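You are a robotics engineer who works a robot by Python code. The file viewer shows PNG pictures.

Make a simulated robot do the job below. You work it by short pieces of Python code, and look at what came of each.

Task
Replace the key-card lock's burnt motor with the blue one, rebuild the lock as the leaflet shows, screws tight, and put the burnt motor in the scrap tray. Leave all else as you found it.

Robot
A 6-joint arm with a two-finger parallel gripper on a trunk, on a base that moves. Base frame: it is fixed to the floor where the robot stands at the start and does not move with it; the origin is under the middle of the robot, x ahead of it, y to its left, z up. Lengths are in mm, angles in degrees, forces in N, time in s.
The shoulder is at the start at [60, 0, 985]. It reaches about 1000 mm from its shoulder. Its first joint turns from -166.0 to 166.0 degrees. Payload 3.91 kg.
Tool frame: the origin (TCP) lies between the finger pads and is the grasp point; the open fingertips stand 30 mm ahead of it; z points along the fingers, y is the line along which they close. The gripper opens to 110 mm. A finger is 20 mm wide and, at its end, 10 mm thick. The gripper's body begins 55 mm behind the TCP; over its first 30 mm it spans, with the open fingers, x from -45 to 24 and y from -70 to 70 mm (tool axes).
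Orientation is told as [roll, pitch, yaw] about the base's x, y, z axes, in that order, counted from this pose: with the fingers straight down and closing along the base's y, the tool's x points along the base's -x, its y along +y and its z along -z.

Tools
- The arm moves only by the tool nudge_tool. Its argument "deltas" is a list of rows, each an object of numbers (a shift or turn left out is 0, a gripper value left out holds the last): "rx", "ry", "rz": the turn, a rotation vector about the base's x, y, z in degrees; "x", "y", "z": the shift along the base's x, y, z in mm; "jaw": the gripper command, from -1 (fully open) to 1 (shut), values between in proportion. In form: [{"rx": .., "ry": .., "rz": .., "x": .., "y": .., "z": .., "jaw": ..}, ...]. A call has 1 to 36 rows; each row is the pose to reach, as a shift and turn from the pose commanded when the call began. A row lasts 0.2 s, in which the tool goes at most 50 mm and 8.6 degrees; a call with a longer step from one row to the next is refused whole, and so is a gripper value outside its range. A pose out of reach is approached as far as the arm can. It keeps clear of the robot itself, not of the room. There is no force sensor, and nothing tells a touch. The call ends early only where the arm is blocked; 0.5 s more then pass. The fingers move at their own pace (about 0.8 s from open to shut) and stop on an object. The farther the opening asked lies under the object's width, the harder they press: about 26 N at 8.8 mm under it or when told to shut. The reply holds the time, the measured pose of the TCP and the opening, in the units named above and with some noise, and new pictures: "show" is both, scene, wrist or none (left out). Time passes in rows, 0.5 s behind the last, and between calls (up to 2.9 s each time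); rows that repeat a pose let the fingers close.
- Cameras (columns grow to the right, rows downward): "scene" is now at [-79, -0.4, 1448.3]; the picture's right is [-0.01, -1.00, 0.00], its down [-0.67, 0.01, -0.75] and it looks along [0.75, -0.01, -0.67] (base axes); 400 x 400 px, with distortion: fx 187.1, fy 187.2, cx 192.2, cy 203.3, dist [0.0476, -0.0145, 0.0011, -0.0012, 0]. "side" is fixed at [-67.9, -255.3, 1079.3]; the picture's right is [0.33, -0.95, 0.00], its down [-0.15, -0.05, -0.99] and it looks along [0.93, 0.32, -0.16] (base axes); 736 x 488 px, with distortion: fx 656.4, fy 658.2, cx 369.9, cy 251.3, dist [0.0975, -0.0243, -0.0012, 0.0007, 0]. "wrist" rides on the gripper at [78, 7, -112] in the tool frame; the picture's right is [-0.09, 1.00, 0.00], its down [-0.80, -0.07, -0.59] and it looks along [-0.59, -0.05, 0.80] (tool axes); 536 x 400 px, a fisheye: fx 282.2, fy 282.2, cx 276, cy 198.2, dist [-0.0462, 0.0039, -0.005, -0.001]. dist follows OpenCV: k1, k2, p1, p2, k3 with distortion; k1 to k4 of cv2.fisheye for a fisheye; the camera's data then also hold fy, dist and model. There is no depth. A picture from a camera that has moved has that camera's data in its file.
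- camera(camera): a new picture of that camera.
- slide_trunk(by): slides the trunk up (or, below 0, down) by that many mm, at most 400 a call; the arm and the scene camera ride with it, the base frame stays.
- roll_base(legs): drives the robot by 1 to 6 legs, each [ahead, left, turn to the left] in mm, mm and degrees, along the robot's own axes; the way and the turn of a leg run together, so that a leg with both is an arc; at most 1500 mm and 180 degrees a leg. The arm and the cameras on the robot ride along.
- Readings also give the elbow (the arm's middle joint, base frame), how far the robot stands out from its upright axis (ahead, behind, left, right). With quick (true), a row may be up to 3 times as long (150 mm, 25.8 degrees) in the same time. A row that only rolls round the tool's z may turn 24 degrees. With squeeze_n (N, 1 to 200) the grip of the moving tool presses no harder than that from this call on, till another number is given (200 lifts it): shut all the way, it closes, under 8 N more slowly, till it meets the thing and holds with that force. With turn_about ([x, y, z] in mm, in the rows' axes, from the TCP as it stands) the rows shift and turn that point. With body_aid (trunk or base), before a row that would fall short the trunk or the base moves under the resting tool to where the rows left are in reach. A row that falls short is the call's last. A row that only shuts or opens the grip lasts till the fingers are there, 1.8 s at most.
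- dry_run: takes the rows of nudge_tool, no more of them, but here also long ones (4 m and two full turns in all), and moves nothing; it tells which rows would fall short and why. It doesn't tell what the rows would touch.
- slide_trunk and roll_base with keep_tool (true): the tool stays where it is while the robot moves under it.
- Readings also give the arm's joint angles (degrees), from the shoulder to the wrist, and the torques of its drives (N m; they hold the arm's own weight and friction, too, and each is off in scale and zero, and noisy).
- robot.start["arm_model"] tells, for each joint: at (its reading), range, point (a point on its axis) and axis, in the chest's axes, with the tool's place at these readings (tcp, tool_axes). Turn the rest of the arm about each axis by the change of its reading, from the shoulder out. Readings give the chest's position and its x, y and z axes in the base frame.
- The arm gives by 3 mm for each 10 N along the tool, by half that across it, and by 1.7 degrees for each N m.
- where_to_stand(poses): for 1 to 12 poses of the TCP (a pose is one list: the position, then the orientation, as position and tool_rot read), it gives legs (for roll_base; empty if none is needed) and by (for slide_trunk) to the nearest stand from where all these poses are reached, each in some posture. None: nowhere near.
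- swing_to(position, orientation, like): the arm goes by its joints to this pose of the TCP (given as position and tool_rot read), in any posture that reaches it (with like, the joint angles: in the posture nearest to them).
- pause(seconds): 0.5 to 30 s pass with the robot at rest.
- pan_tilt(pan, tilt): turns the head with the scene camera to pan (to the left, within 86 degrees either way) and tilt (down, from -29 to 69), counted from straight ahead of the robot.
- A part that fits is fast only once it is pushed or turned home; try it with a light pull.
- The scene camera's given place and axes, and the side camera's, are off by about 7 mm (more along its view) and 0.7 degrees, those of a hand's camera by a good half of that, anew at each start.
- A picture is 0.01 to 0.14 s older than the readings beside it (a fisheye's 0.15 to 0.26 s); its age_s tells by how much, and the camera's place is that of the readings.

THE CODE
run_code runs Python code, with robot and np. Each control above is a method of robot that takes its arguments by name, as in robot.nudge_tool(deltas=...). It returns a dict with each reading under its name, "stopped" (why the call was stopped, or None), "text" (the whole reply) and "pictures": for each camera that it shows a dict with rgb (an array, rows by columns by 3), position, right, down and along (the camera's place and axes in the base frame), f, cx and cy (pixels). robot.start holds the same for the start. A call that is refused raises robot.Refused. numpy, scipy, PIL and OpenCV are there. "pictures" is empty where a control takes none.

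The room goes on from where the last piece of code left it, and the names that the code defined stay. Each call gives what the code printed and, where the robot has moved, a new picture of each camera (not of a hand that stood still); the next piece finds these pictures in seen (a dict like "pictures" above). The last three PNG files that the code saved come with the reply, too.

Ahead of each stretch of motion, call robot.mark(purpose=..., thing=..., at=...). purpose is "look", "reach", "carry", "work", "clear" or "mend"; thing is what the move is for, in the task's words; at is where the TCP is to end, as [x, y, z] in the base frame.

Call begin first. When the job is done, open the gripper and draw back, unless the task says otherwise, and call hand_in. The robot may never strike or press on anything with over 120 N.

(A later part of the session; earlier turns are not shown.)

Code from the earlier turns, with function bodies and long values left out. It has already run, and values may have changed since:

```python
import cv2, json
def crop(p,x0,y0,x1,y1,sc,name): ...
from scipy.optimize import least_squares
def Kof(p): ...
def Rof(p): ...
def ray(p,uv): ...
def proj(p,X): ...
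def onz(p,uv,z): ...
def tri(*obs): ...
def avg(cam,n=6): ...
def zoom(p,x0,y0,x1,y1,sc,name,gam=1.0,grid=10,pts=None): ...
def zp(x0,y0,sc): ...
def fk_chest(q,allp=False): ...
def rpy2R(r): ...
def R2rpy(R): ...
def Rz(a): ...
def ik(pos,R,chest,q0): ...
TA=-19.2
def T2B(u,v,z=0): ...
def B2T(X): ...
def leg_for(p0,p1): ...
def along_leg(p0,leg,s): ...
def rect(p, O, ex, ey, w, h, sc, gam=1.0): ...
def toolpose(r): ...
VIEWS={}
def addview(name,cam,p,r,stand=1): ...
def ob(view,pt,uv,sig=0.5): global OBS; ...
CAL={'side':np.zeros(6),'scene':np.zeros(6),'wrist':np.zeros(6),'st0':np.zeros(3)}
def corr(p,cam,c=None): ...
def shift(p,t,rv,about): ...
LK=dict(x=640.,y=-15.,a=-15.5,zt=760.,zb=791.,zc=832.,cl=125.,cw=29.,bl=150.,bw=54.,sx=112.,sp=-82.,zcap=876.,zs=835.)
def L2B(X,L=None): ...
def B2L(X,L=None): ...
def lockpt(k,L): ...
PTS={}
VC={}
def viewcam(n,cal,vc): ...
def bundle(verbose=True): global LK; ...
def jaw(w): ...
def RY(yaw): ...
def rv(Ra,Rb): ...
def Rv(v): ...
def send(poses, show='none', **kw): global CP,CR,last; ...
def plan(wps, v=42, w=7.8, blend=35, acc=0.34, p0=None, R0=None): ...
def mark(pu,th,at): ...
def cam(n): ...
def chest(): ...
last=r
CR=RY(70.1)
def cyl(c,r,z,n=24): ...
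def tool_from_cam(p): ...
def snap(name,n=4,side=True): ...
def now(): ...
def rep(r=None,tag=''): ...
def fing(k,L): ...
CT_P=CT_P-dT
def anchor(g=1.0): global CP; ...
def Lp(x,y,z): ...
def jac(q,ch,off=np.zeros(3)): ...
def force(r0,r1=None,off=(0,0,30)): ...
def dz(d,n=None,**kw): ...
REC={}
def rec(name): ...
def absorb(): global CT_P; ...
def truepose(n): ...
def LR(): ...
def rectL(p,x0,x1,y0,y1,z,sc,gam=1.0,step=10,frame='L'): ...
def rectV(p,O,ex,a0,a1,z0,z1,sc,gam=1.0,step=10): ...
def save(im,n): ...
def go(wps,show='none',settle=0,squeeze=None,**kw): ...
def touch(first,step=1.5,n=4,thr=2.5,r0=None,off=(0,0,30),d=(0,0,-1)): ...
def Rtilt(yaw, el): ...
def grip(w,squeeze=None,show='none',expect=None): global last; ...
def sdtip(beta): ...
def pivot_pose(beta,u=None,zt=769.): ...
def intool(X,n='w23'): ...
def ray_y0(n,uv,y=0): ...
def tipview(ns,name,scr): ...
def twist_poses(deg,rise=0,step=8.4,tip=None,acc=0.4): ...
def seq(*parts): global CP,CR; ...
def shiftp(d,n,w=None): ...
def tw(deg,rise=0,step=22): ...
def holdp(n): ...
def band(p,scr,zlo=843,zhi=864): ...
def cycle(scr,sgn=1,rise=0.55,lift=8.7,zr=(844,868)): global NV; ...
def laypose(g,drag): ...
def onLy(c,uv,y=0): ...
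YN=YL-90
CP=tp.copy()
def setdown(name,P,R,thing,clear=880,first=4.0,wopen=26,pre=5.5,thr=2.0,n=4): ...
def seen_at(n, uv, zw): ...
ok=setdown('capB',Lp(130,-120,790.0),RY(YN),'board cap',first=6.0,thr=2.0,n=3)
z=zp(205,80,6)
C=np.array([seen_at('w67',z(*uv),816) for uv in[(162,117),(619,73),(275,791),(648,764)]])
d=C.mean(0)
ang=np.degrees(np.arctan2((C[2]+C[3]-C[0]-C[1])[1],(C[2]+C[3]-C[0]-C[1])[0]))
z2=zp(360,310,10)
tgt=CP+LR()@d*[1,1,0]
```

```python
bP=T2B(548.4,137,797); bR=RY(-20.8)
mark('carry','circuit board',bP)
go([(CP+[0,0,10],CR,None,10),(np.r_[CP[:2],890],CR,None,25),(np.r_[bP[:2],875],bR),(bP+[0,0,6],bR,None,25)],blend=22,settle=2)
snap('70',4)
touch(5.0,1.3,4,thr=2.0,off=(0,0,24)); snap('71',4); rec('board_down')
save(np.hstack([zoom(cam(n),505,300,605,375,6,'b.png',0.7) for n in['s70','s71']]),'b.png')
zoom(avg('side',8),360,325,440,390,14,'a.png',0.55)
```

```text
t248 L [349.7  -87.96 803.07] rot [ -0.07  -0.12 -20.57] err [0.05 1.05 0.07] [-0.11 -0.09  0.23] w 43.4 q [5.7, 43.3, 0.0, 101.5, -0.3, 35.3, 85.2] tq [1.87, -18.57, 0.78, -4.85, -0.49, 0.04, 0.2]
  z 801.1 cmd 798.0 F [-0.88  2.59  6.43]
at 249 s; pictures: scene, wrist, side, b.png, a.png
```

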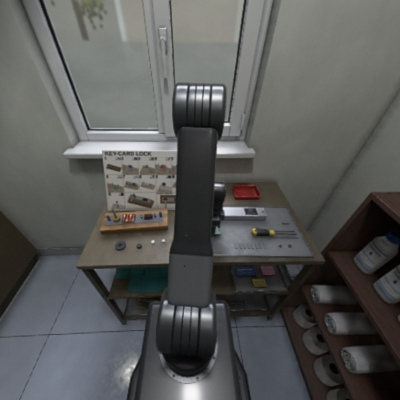

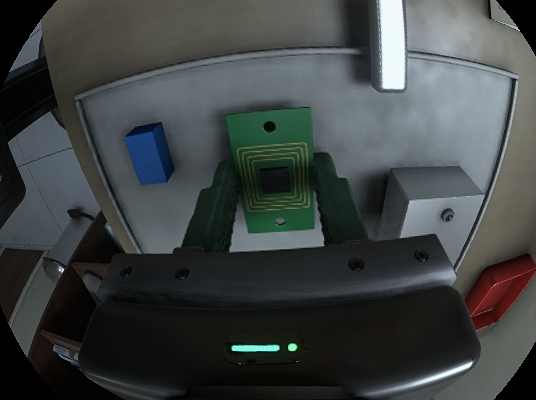

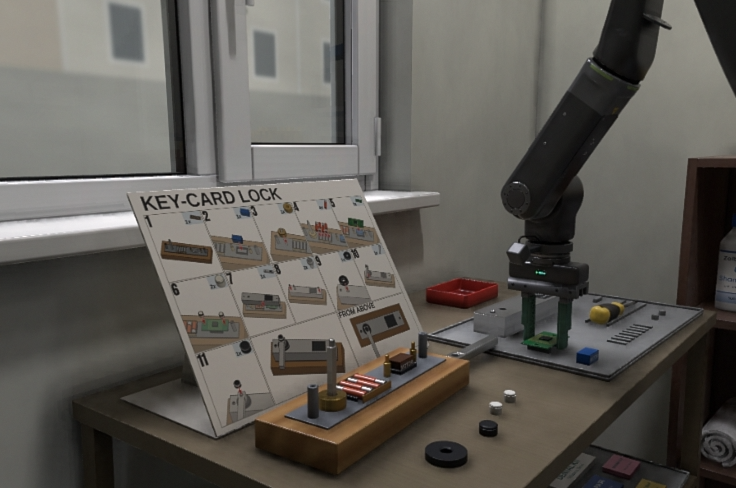

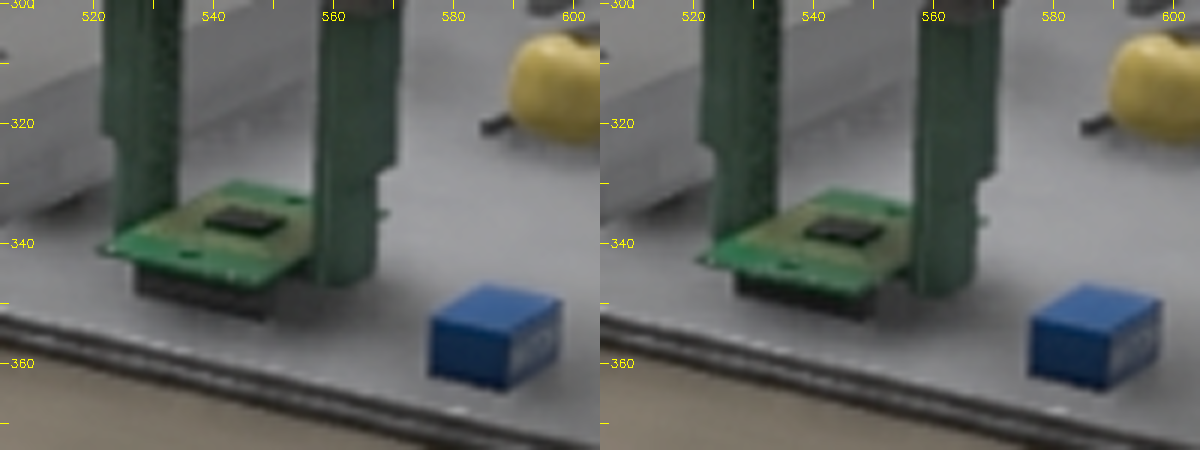

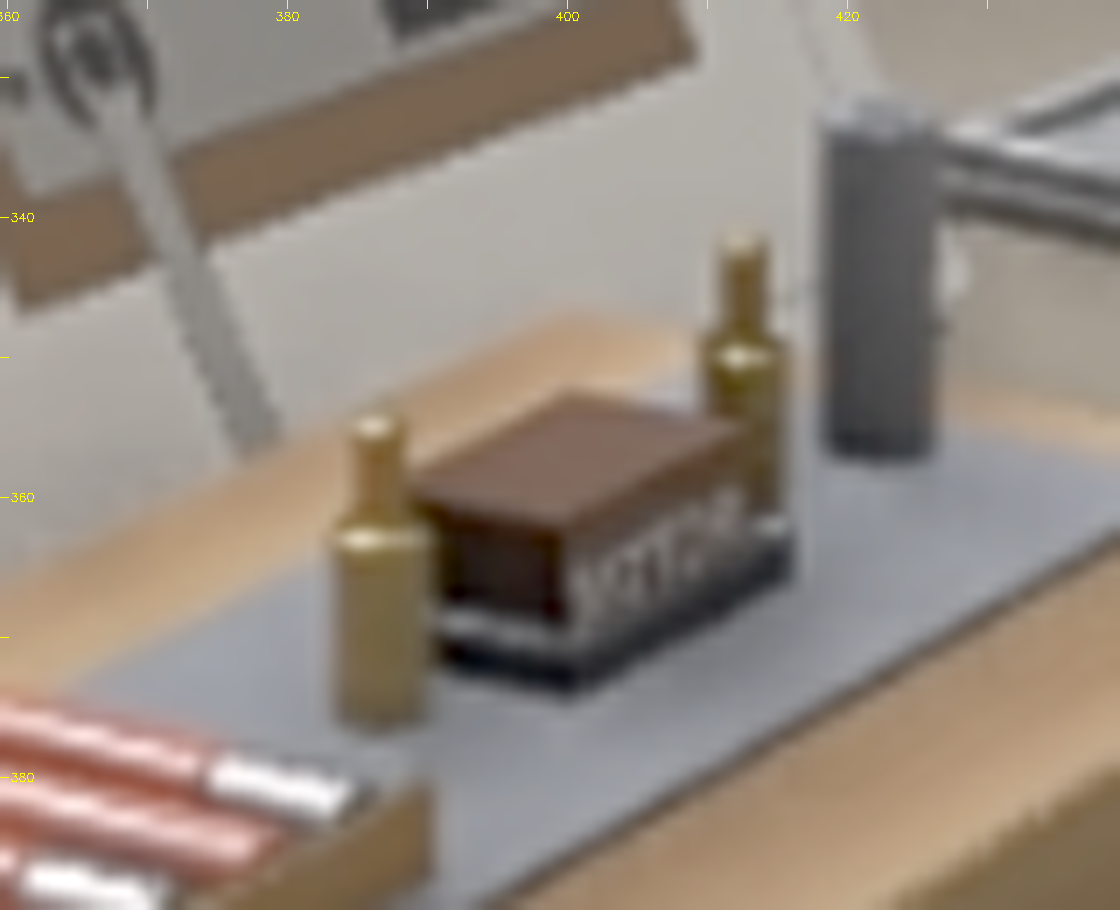

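```python
mark('clear','circuit board',CP+[0,0,50]); grip(56); snap('72',3)
tgt=Lp(61,0.2,850)
mark('reach','burnt motor',tgt)
go([(np.r_[CP[:2],870],CR,56,30),(Lp(100,-10,895),RY(YN),34),(Lp(61,0.2,885),RY(YN),34),(tgt,RY(YN),34,14)],blend=25,settle=2)
snap('73',8)
zoom(cam('w73'),215,95,335,245,7,'a.png',0.6)
zoom(cam('w71'),110,105,190,200,9,'b.png',0.6)
```

```text
t250 L [351.03 -88.5  797.66] rot [ -0.19  -0.03 -21.07] err [ 1.19  0.18 -0.34] [-0.19  0.04 -0.27] w 56.2 q [5.7, 44.0, 0.0, 101.5, -0.2, 34.7, 85.6] tq [1.69, -19.96, 1.0, -3.91, -0.56, -0.17, 0.18]
 t253 L [ 60.95  -0.72 849.57] rot [ -0.07  -0.04 -15.53] err [-0.29 -0.87 -0.43] [-0.08 -0.02 -0.22] w 34.3 q [-28.5, 44.9, 0.0, 85.0, 0.1, 50.2, 114.1] tq [1.85, -22.06, 1.55, -6.21, -0.65, -0.05, 0.13]
at 253 s; pictures: scene, wrist, side, a.png, b.png
```

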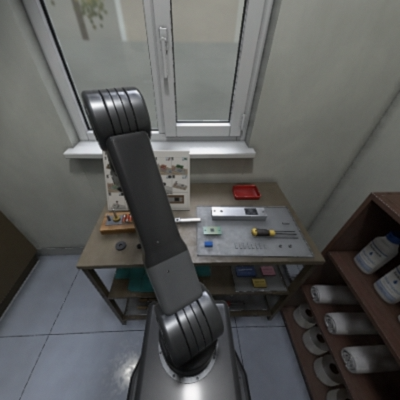

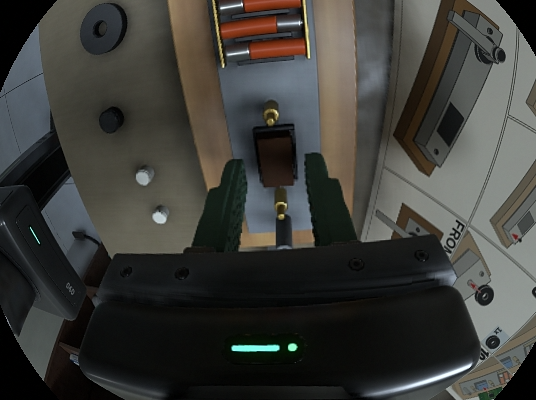

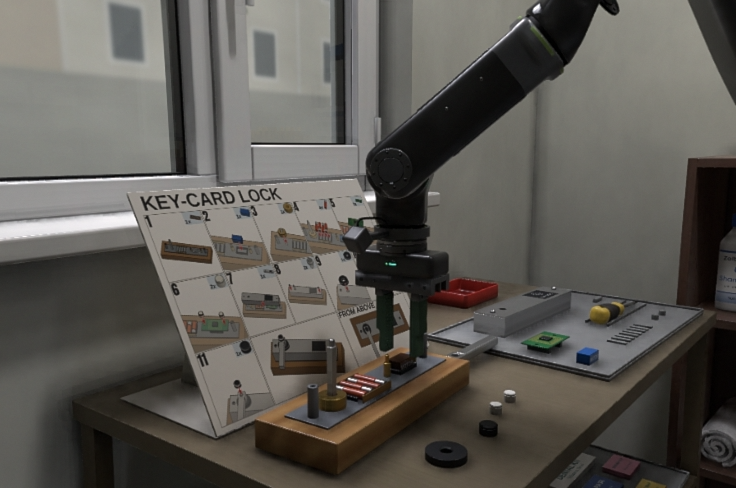

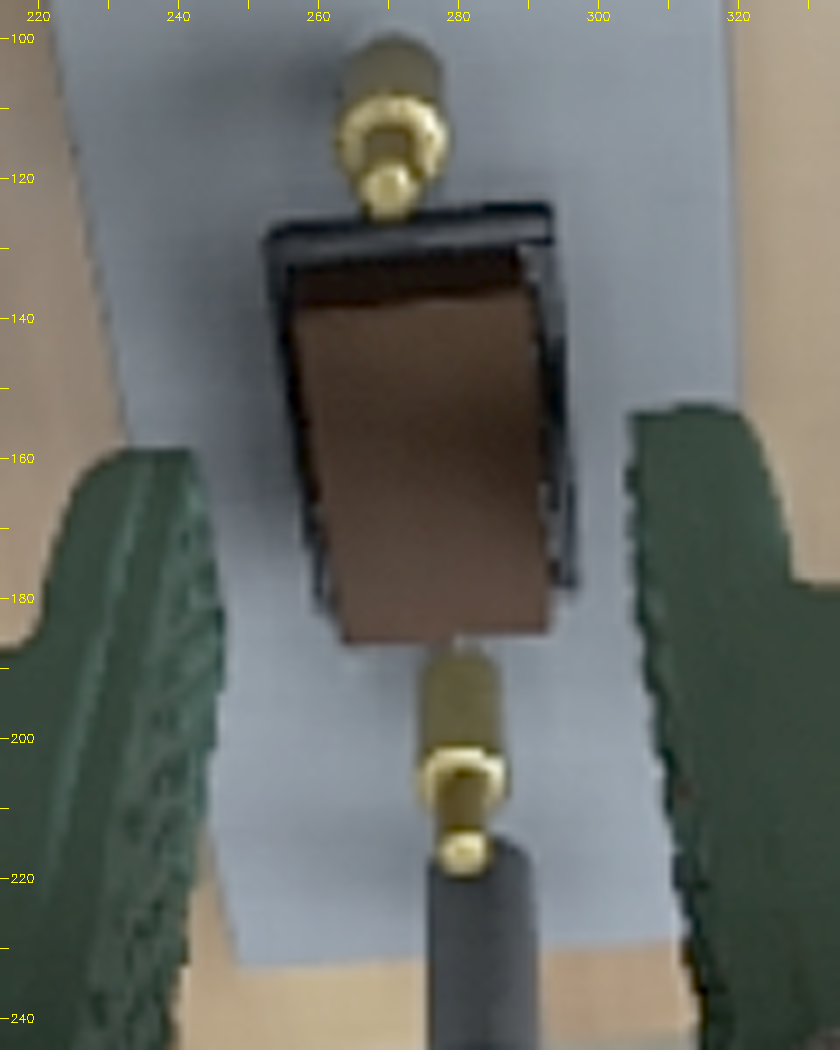

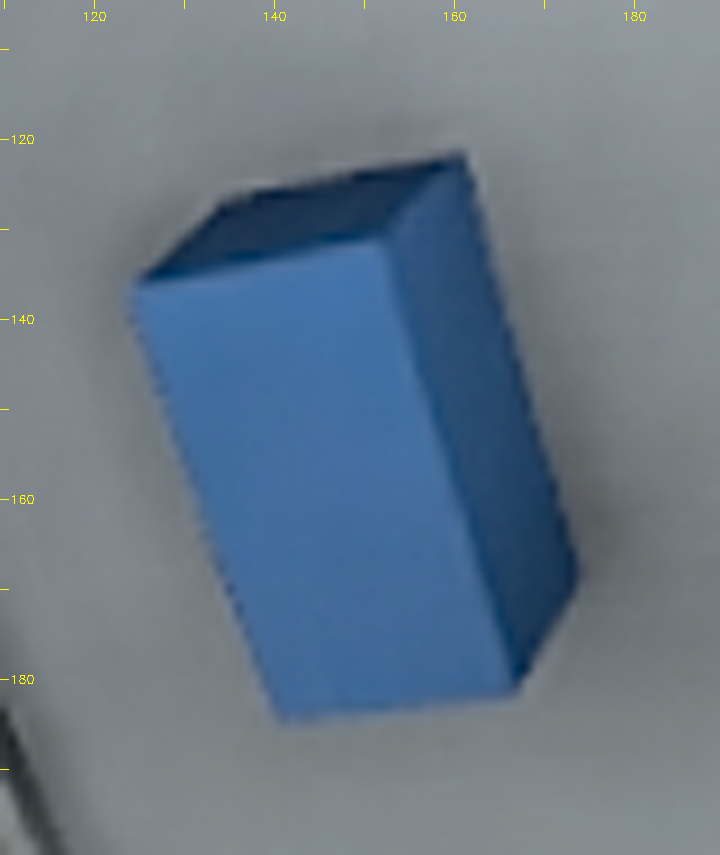

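```python
z=zp(215,95,7); z2=zp(360,325,14)
for k,uw,us in [('m00',(296,311),(560,524)),('m10',(341,645),(745,428)),('m11',(551,634),(570,391)),('pk00',(264,243),(577,652))]:
    ob('w73',k,z(*uw),0.4); ob('s1',k,z2(*us),0.5)
ob('w73','studA',z(386,187),0.4); ob('w73','studB',z(462,851),0.4); ob('w73','plate10',z(236,966),0.5)
ob('s1','studA',z2(375,426),0.4); ob('s1','studB',z2(741,243),0.4)
bundle(False); absorb(); print({k:round(float(v),2) for k,v in LK.items()},CAL['wrist'],CT_P,VC['w73'],VC['w67'])
for k in['m00','m10','m11','pk00','studA','studB']: print(k,B2L(PTS[k]))
zm=np.mean([PTS[k][2] for k in['m00','m10','m11']])
C=np.array([seen_at('w73',z(*uv),zm) for uv in[(296,311),(530,293),(341,645),(551,634)]]); dM=C.mean(0); print(zm,C,dM)
zb=zp(110,105,9)
Bc=onz(cam('w71'),[zb(131,284),zb(381,237),zb(280,724),zb(515,693)],780.5); print(B2T(Bc), B2T(onz(cam('w71'),[zb(228,200),zb(464,151),zb(581,582)],764.5)))
```

```text
{'x': 653.96, 'y': -18.8, 'a': -15.32, 'zt': 762.22, 'zb': 792.32, 'zc': 832.25, 'cl': 130.97, 'cw': 29.58, 'bl': 149.02, 'bw': 54.18, 'sx': 117.85, 'sp': -85.17, 'zcap': 874.88, 'zs': 834.24, 'fx': -0.71, 'fy': 1.03, 'fz': -0.06, 'tx': 0.0, 'ty': 0.0} [ 0.74 -3.26 -5.12  0.33 -0.14  0.1 ] [  78.08    7.49 -111.2 ] [-0.26  0.25 -0.14  0.   -0.    0.01] [ 0.58  0.34 -0.09  0.01  0.   -0.01]
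m00 [ 42.83  -9.27 812.33]
m10 [ 76.44  -9.41 812.33]
m11 [ 77.15   9.85 812.1 ]
pk00 [ 40.58 -12.51 801.81]
studA [ 28.2    0.06 823.83]
studB [ 92.03   0.24 824.27]
812.2535287464498 [[-17.7   -8.77   0.  ]
 [-17.51  10.72   0.  ]
 [ 16.    -8.97   0.  ]
 [ 16.56  10.3    0.  ]] [-0.67  0.82  0.  ]
[[509.3   56.09 780.5 ]
 [509.95  75.32 780.5 ]
 [543.28  54.74 780.5 ]
 [543.31  73.96 780.5 ]] [[510.11  55.38 764.5 ]
 [510.46  74.6  764.5 ]
 [544.16  73.4  764.5 ]]
at 253 s; pictures: none, as the robot has not moved
```

```python
YL=LK['a']+90; YX=YL+90; YN=YL-90
p,R=now(); tgt=CP+LR()@dM*[1,1,0]; tgt[2]=CP[2]+(834.0-p[2])
mark('reach','burnt motor',tgt); r0=last
go([(tgt,CR,30,8)]); print(force(r0))
grip(0,200,expect=19)
snap('74',8); rec('motor_seat')
mark('work','burnt motor',CP+[0,0,20]); r0=last
dz(7,3)
snap('75',4)
save(np.hstack([zoom(cam(n),360,320,440,390,8,'b.png',0.6) for n in['s74','s75']]),'b.png')
save(np.hstack([zoom(cam(n),225,100,325,245,6,'a.png',0.6) for n in['w74','w75']]),'a.png')
```

```text
t254 L [ 61.32  -0.34 833.87] rot [ -0.11  -0.04 -15.58] err [ 0.61 -1.63 -0.57] [-0.12 -0.01 -0.27] w 30.1 q [-28.5, 46.6, 0.0, 85.1, 0.0, 48.4, 114.1] tq [1.79, -22.41, 0.89, -5.97, -0.73, -0.01, 0.17]
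[-0.11  0.37 -0.69]
 t255 L [ 59.61  -0.98 832.9 ] rot [ -0.16  -0.13 -15.53] err [-1.21 -1.8  -1.53] [-0.19 -0.08 -0.22] w 18.9 q [-28.6, 46.6, 0.0, 85.0, 0.0, 48.5, 114.2] tq [1.67, -22.04, 1.09, -6.18, -0.69, -0.13, 0.19]
 t256 L [ 60.15   1.55 839.06] rot [ -0.19  -0.1  -15.58] err [-0.02  0.5  -2.38] [-0.2  -0.04 -0.27] w 18.9 q [-28.5, 46.0, 0.0, 84.7, 0.0, 49.4, 114.1] tq [1.53, -22.52, 1.28, -6.61, -0.64, 0.0, 0.28]
   dF [ 0.37  0.31 -1.23]
at 256 s; pictures: scene, wrist, side, b.png, a.png
```

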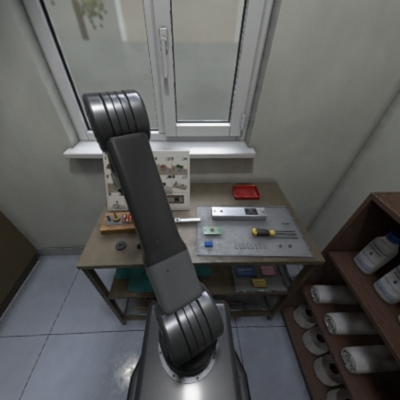

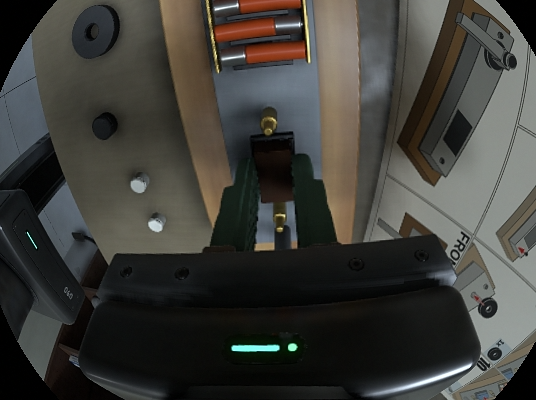

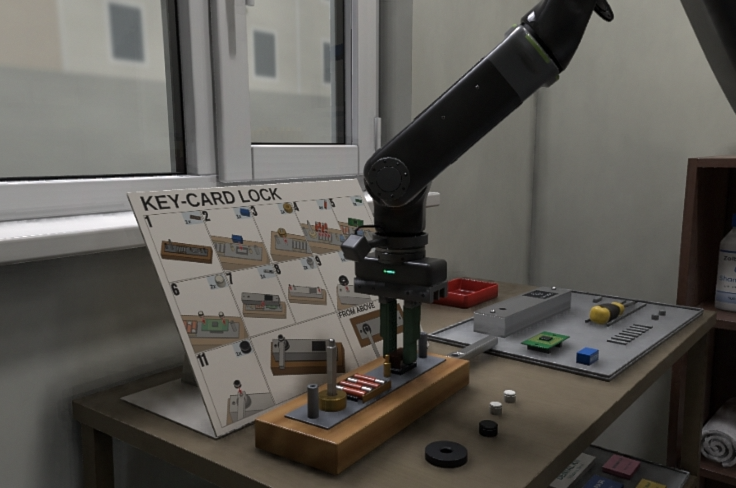

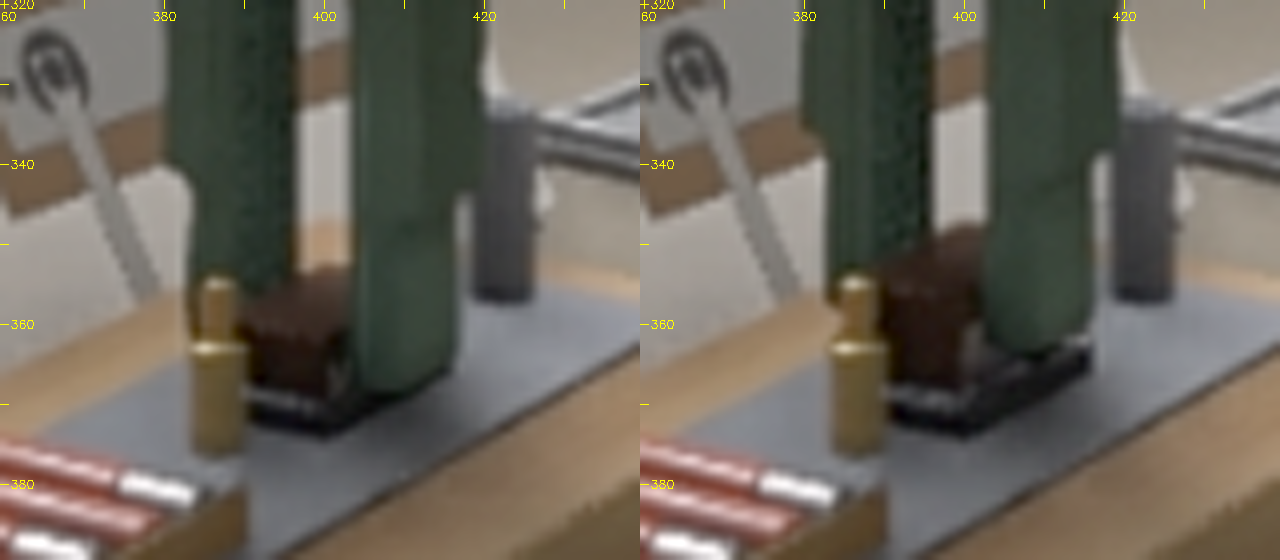

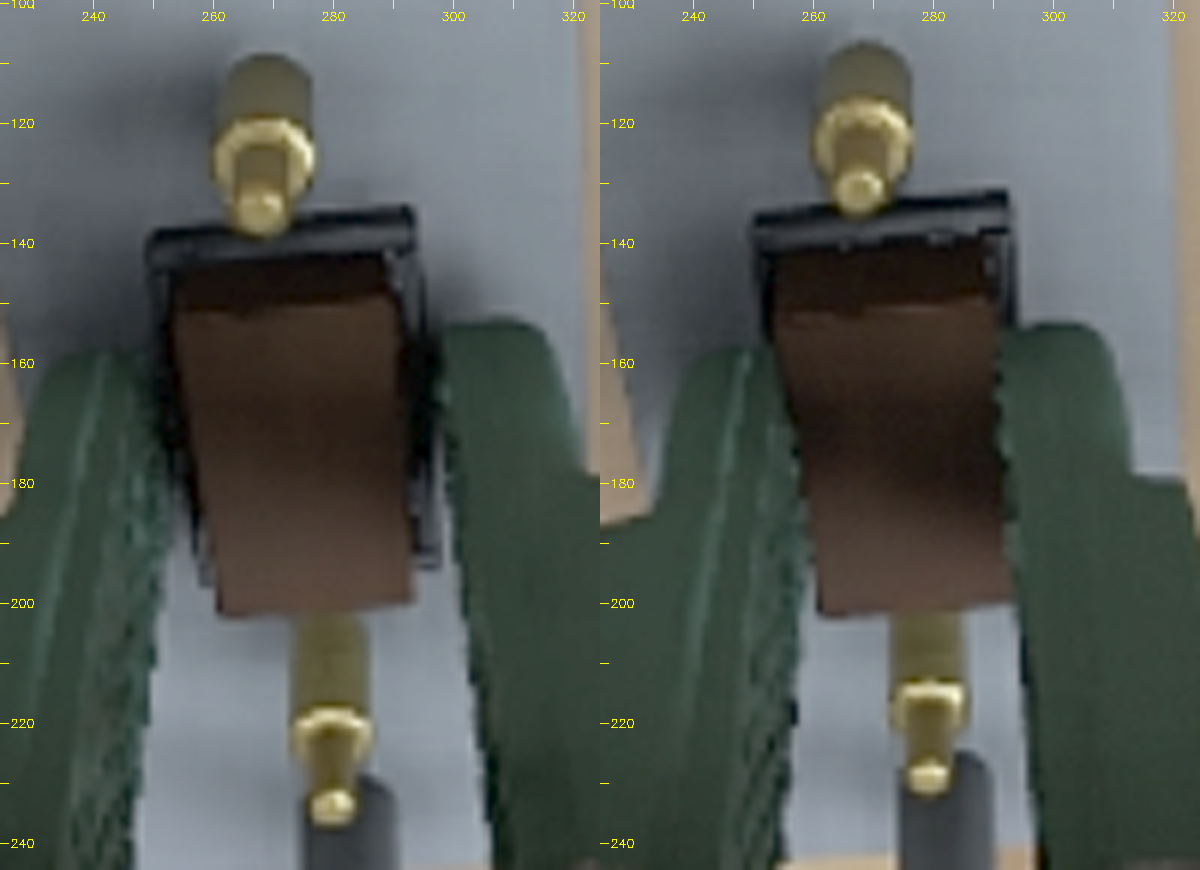

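```python
mR=RY(TA-2.3)
ok=setdown('burnt',T2B(596,62,802.0),mR,'burnt motor',clear=892,first=5.0,pre=6,thr=2.0,n=4); print(ok)
if ok:
    mark('clear','burnt motor',CP+[0,0,30]); grip(32); snap('burnt_o',3)
    tgt=T2B(526.4,65,816)
    mark('reach','blue motor',tgt)
    go([(np.r_[CP[:2],835],CR,32,20),(np.r_[tgt[:2],835],CR,32,25),(tgt,CR,32,12)],blend=15,settle=2)
    snap('76',6)
    zoom(cam('w76'),215,95,335,245,7,'a.png',0.8)
```

```text
t260 L [ 392.6  -167.94  806.16] rot [  0.1    0.02 -21.49] err [ 0.01 -1.03 -1.84] [ 0.1  -0.02  0.01] w 18.9 q [14.4, 39.1, 0.0, 111.0, 0.0, 29.9, 77.1] tq [1.91, -17.49, 1.18, -4.02, -0.39, 0.03, 0.2]
  z 801.9 cmd 803.0 F [ 0.11  0.34 -0.67]
  z 801.6 cmd 801.7 F [0.25 0.1  1.4 ]
  z 801.6 cmd 800.4 F [ 2.23 -0.78  5.45]
True
 t263 L [ 391.77 -167.82  799.77] rot [ -0.03   0.02 -21.43] err [-0.76 -0.69 -0.63] [-0.02  0.03  0.07] w 31.9 q [14.3, 40.3, 0.0, 111.0, -0.2, 28.7, 77.4] tq [2.41, -16.93, 1.25, -3.68, -0.31, -0.15, 0.16]
 t265 L [ 322.92 -159.26  815.02] rot [  0.03  -0.09 -21.41] err [-0.16  0.03 -0.98] [-0.01 -0.09  0.09] w 31.9 q [3.5, 36.5, 0.0, 114.2, -0.2, 29.2, 88.3] tq [2.11, -16.0, 0.99, -3.6, -0.45, -0.15, 0.17]
at 265 s; pictures: scene, wrist, side, a.png
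```

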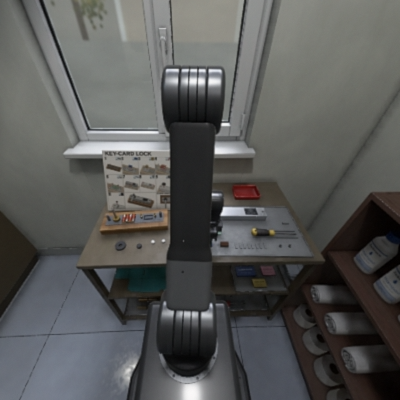

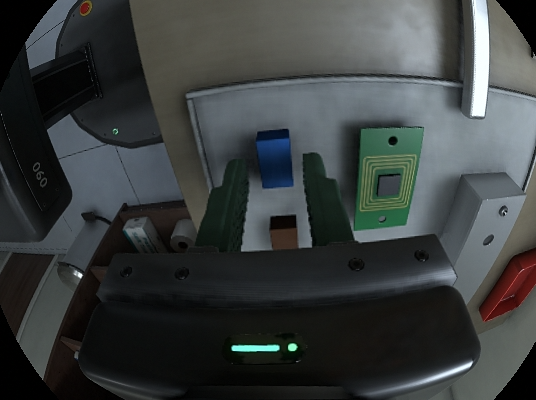

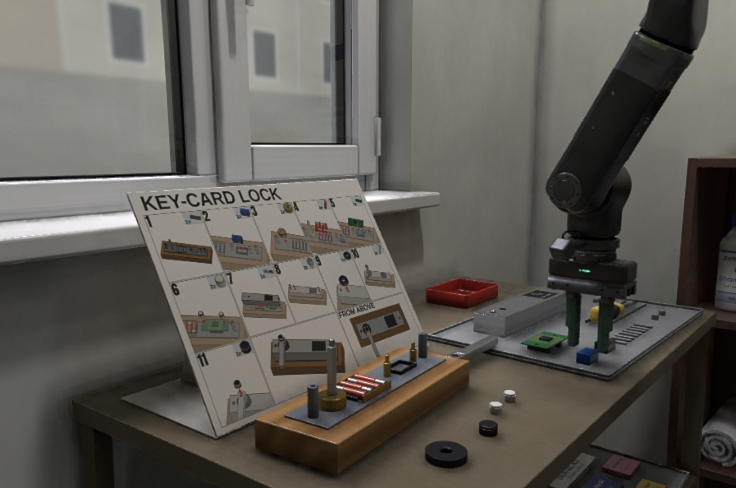

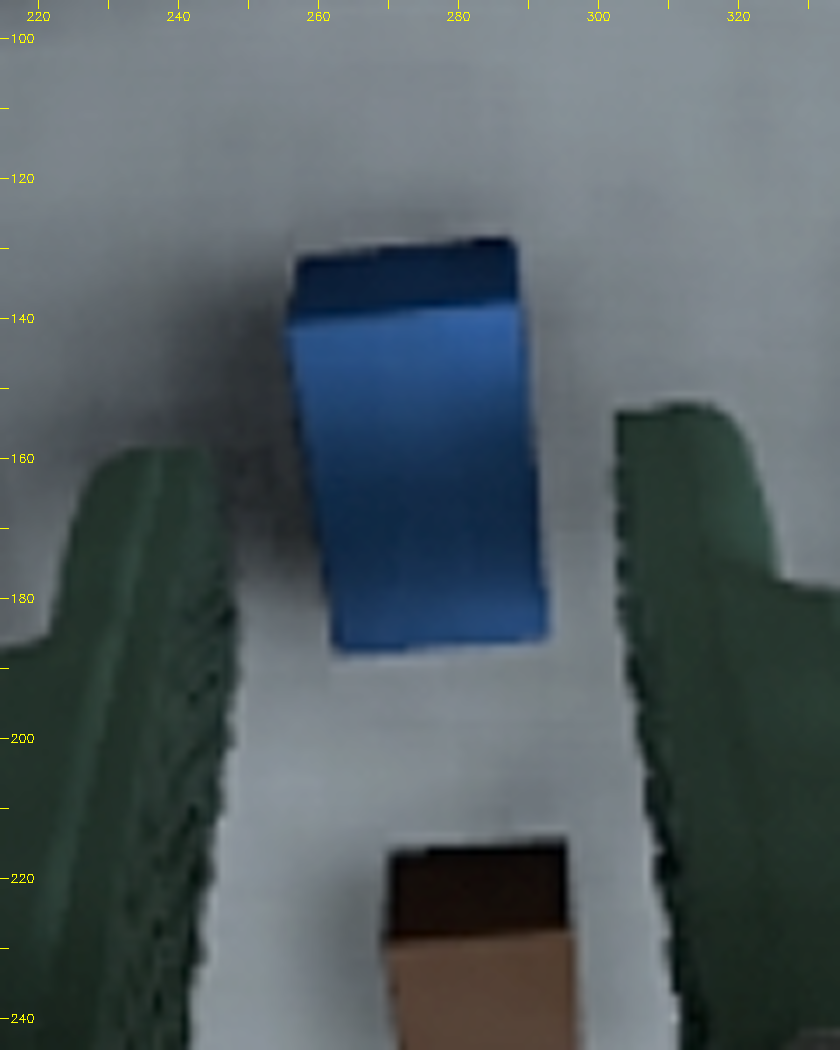

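```python
z=zp(215,95,7); p,R=now()
zt=801.6-(833.5-812.3)
C=np.array([seen_at('w76',z(*uv),zt) for uv in[(288,325),(519,300),(333,655),(549,639)]]); d=C.mean(0); print(C,d)
ang=np.degrees(np.arctan2((C[2]+C[3]-C[0]-C[1])[1],(C[2]+C[3]-C[0]-C[1])[0]))+LK['a']; print(ang,R2rpy(R))
tgt=CP+LR()@d*[1,1,0]; tgt[2]=802.4
mark('reach','blue motor',tgt)
go([(tgt,CR,28,8)])
grip(0,200,expect=19)
ms=REC['motor_seat']; hov=ms['CP']+[0,0,11]
mark('carry','blue motor',ms['CP'])
go([(CP+[0,0,12],CR,None,12),(np.r_[CP[:2],885],CR,None,30),(np.r_[hov[:2],895],ms['CR']),(hov,ms['CR'],None,14)],blend=25,settle=2)
snap('77',8)
save(np.hstack([zoom(cam(n),225,100,325,245,6,'a.png',0.6) for n in['w75','w77']]),'a.png')
save(np.hstack([zoom(cam(n),360,320,440,390,8,'b.png',0.6) for n in['s75','s77']]),'b.png')
```

```text
[[-18.5   -7.41   0.  ]
 [-16.99  11.56   0.  ]
 [ 14.26 -11.04   0.  ]
 [ 16.35   8.43   0.  ]] [-1.22  0.39  0.  ]
-21.15075020991808 [  0.03  -0.09 -21.41]
 t266 L [ 322.79 -159.06  802.13] rot [  0.05  -0.1  -21.43] err [ 0.84 -0.44 -0.27] [ 0.01 -0.11  0.07] w 27.7 q [3.3, 38.8, 0.0, 114.3, -0.2, 27.0, 88.4] tq [2.18, -16.5, 0.94, -3.38, -0.35, -0.06, 0.19]
 t267 L [ 323.28 -160.34  801.38] rot [ -0.2   -0.04 -21.55] err [ 0.98 -1.8  -1.02] [-0.2   0.04 -0.05] w 19.0 q [3.3, 38.7, 0.0, 114.3, -0.2, 27.1, 88.4] tq [1.73, -15.79, 1.04, -3.15, -0.43, -0.07, 0.21]
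 t271 L [ 61.71   0.17 844.33] rot [  0.08   0.12 -15.38] err [ 1.12 -1.25 -1.1 ] [ 0.1   0.09 -0.07] w 19.0 q [-28.5, 45.5, 0.0, 84.9, 0.1, 49.5, 113.9] tq [1.48, -21.4, 1.11, -6.12, -0.76, -0.17, 0.26]
at 271 s; pictures: scene, wrist, side, a.png, b.png
```

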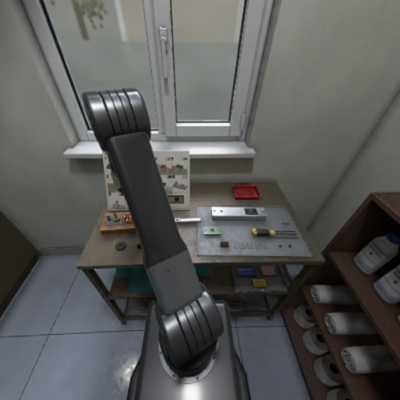

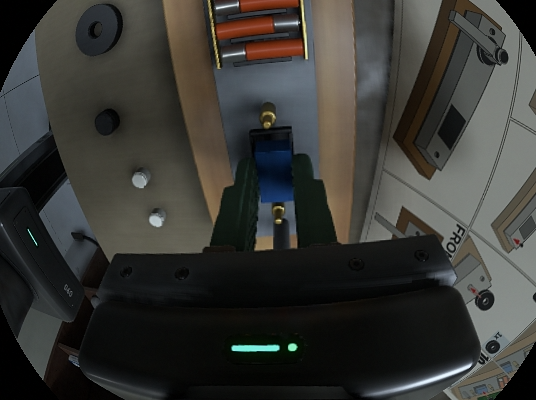

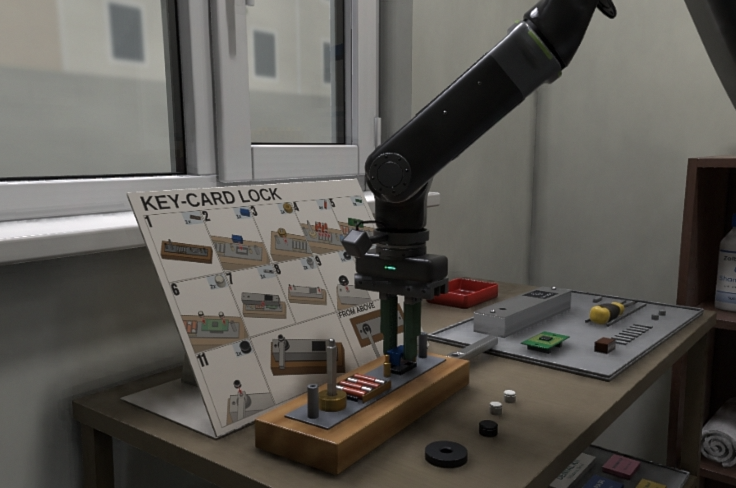

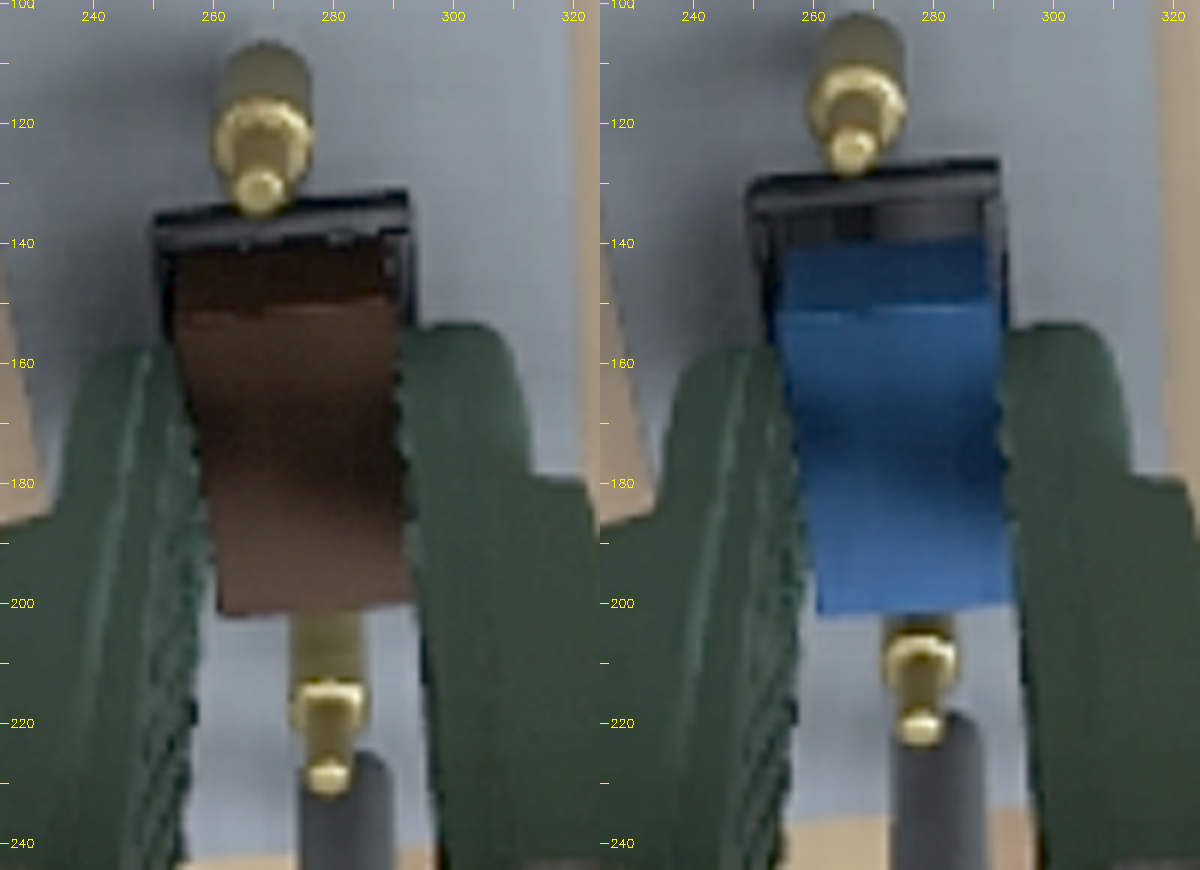

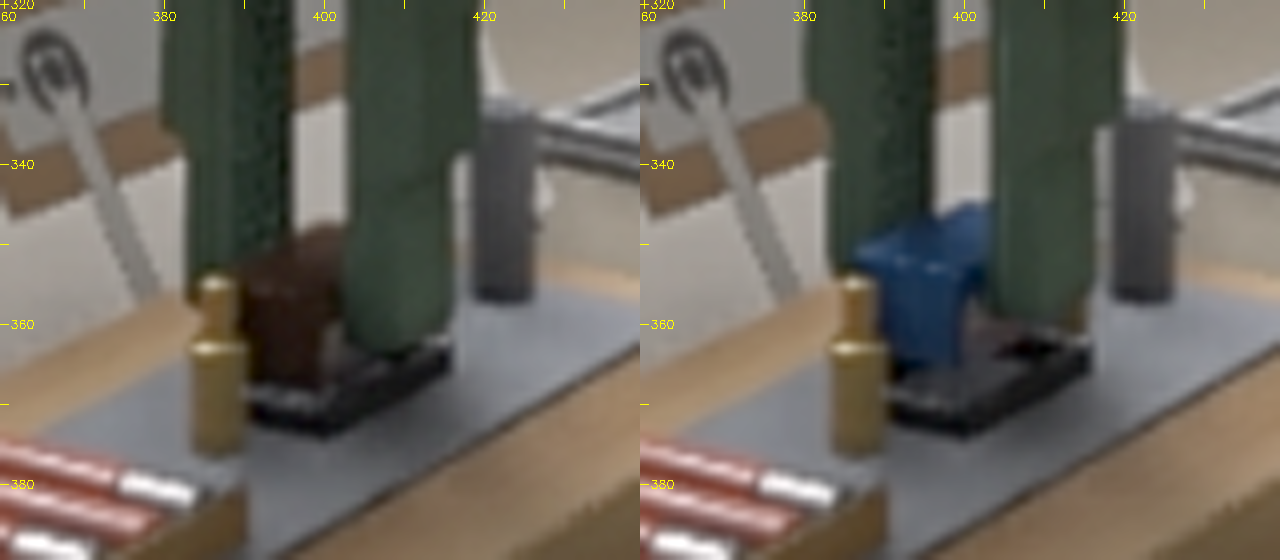

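```python
def patch(c,X,h,sc=4):
    im=rect(c,X+LR()@[-h,h,0],LR()[:,0],-LR()[:,1],2*h,2*h,sc); return im.astype(np.float32)
def handmask(n):
    # pixels taken by the hand: body and fingers
    v=VIEWS[n]; c=cam(n); p,R=truepose(n); m=np.zeros((400,536),np.uint8); w=v['w']/2
    cv2.fillPoly(m,[np.array([[60,400],[95,250],[260,246],[450,228],[500,400]])],1)
    for s in(-1,1):
        pts=[p+R@[x,s*y,zz] for x in(-11,11) for y in(w-0.5,w+17) for zz in(-50,-20,5)]+[p+R@[x,s*y,31] for x in(-11,11) for y in(w-0.5,w+12)]
        cv2.fillPoly(m,[cv2.convexHull(proj(c,pts).astype(np.int32))],1)
    return m
def relpose(ref,cur,LM,h=5,search=4,verbose=True,minc=0.8):
    a,b=cam(ref),cam(cur); ma,mb=handmask(ref),handmask(cur); X3=[];U=[];names=[]
    for lm in LM:
        X=L2B(lm[:3]); hh=lm[3] if len(lm)>3 else h
        cs=X+np.array([[i,j,0] for i in(-hh,0,hh) for j in(-hh,0,hh)])@LR().T; bad=False
        for c,m in((a,ma),(b,mb)):
            uv=proj(c,cs).round().astype(int)
            if (uv<1).any() or (uv[:,0]>534).any() or (uv[:,1]>398).any() or m[uv[:,1],uv[:,0]].any(): bad=True
        if bad: continue
        T=patch(a,X,hh); S=patch(b,X,hh+search); r=cv2.matchTemplate(S,T,cv2.TM_CCOEFF_NORMED)
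        _,mx,_,(j,i)=cv2.minMaxLoc(r)
        if mx<minc or min(i,j)<1 or max(i,j)>r.shape[0]-2: continue
        pk=lambda l,c_,r_:(l-r_)/(2*(l-2*c_+r_)-1e-9)
        dx=(j+pk(r[i,j-1],r[i,j],r[i,j+1]))/4-search; dy=-((i+pk(r[i-1,j],r[i,j],r[i+1,j]))/4-search)
        X3.append(X); U.append(proj(b,X+LR()@[dx,dy,0])); names.append((tuple(np.round(lm[:2])),round(mx,2)))
    X3=np.array(X3); U=np.array(U); tp,tR=truepose(cur); rp,rR=truepose(ref)
    def f(x): return np.r_[((proj(shift(b,x[:3],x[3:],tp),X3)-U)/0.3).ravel(),x[:3]/[4,4,1.5],x[3:]/0.15]
    s=least_squares(f,np.zeros(6),loss='soft_l1',f_scale=1.5); x=s.x
    e=proj(shift(b,x[:3],x[3:],tp),X3)-U
    P=tp+x[:3]; Rn=Rv(x[3:])@tR
    d=((P+Rn@[0,0,30])-(rp+rR@[0,0,30]))@LR(); dr=rv(rR,Rn)@LR()
    if verbose: print('rel',ref,cur,'n',len(X3),'rms %.2f'%np.sqrt((e**2).mean()),'fingertip offset',d,'rot',dr,'corr',x)
    return d,dr
LM_BAT=[(-0.1,-23.6,805),(-0.1,23.6,805),(-58.5,-23.2,805),(-58.5,23.2,805),(-7.5,-9,805),(-22,9,805),(-36.5,-9,805),(-51,9,805)]
LM_TAB=[(-55,-125,768,9),(26,-135,771,13)]
LM_IN=LM_BAT+LM_TAB+[(28.2,0,824,3),(92,0.2,824,3),(118,0,830.4,6),(131,-29.3,795.5),(131,29.3,795.5),(149,-54,792.3),(149,54,792.3)]
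LM_PK=[(40.6,-12.5,801.8,3),(40.6,12.9,801.8,3)]
for n in['w73','w75','w77']: d,dr=relpose('w74',n,LM_IN+LM_PK+[(85,-120,771.5,10),(130,-120,771.5,10)])
```

```text
rel w74 w73 n 12 rms 0.14 fingertip offset [ 0.66 -0.75 15.47] rot [0.16 0.03 0.  ] corr [-0.6  -1.24 -1.06  0.05 -0.08 -0.01]
rel w74 w75 n 12 rms 0.12 fingertip offset [-0.23  0.29  4.7 ] rot [0.03 0.03 0.  ] corr [-1.33 -1.98 -1.45  0.06 -0.02  0.05]
rel w74 w77 n 12 rms 0.19 fingertip offset [ 0.75  1.02 11.13] rot [0.26 0.17 0.13] corr [-1.29  0.08 -0.3  -0.   -0.08 -0.01]
at 271 s; pictures: none, as the robot has not moved
```

```python
LMM=LM_IN+LM_PK+[(85,-120,771.5,10),(130,-120,771.5,10)]
def step(dL,n=2,settle=1,w=None,**kw):
    send(seq(shiftp(LR()@np.array(dL,float),n,w),holdp(settle)) if settle else seq(shiftp(LR()@np.array(dL,float),n,w)),**kw)
rfree=last
step([-0.75,-1.0,-3.8]); snap('78',6,False); d,dr=relpose('w74','w78',LMM); print(force(rfree))
if np.hypot(d[0],d[1])<0.65:
    step([-d[0]*.7,-d[1]*.7,-d[2]-0.8],3); snap('79',6); d,dr=relpose('w74','w79',LMM); print(force(rfree))
```

```text
rel w74 w78 n 12 rms 0.17 fingertip offset [-0.21  0.69  8.56] rot [0.26 0.16 0.11] corr [ 0.23 -1.23  0.93  0.01 -0.1  -0.01]
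[ 0.16 -0.05 -0.43]
at 272 s; pictures: scene, wrist, side
```

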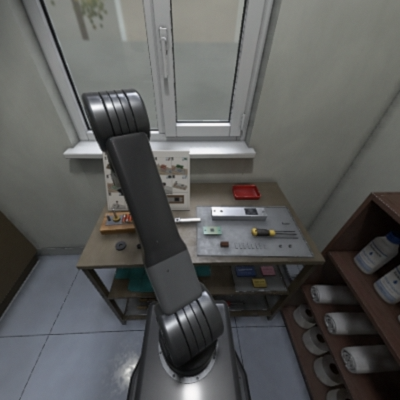

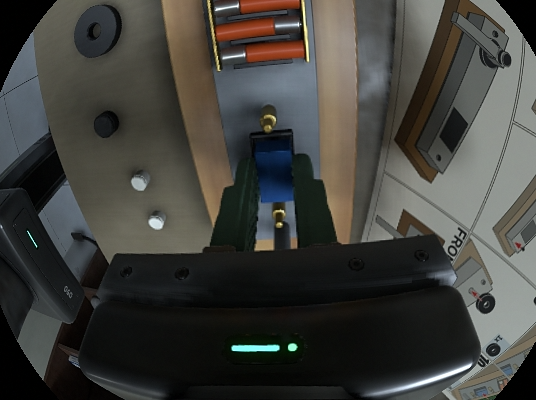

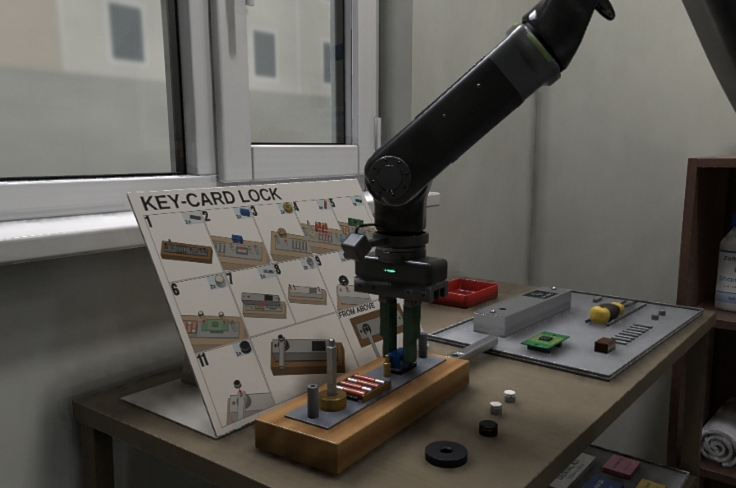

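```python
step([0.1,-0.6,-4.5],2); snap('79',6,False); d,dr=relpose('w74','w79',LMM); F=force(rfree); print(F)
if F[2]<3 and d[2]<5.3:
    step([0,0,-d[2]-1.6],2); snap('80',8); d,dr=relpose('w74','w80',LMM); print(force(rfree)); rep()
    save(np.hstack([zoom(cam(n),225,100,325,245,6,'a.png',0.6) for n in['w74','w80']]),'a.png')
    save(np.hstack([zoom(cam(n),360,320,440,390,8,'b.png',0.6) for n in['s74','s80']]),'b.png')
```

```text
rel w74 w79 n 12 rms 0.19 fingertip offset [-0.69 -0.22  2.53] rot [0.23 0.13 0.13] corr [-0.62 -1.98  0.18 -0.03 -0.03 -0.07]
[ 1.6   0.48 -1.51]
rel w74 w80 n 12 rms 0.15 fingertip offset [-0.72 -0.33  0.81] rot [ 0.28 -0.03  0.16] corr [-1.11 -1.47 -1.1   0.06 -0.02 -0.07]
[ 1.94 -0.4   3.22]
 t273 L [ 59.56   0.24 834.81] rot [  0.06  -0.16 -15.3 ] err [0.11 0.77 1.8 ] [ 0.02 -0.17  0.01] w 19.0 q [-28.8, 46.5, 0.0, 85.2, -0.2, 48.3, 114.4] tq [0.86, -19.74, 1.09, -6.24, -0.13, -0.22, 0.19]
at 273 s; pictures: scene, wrist, side, a.png, b.png
```

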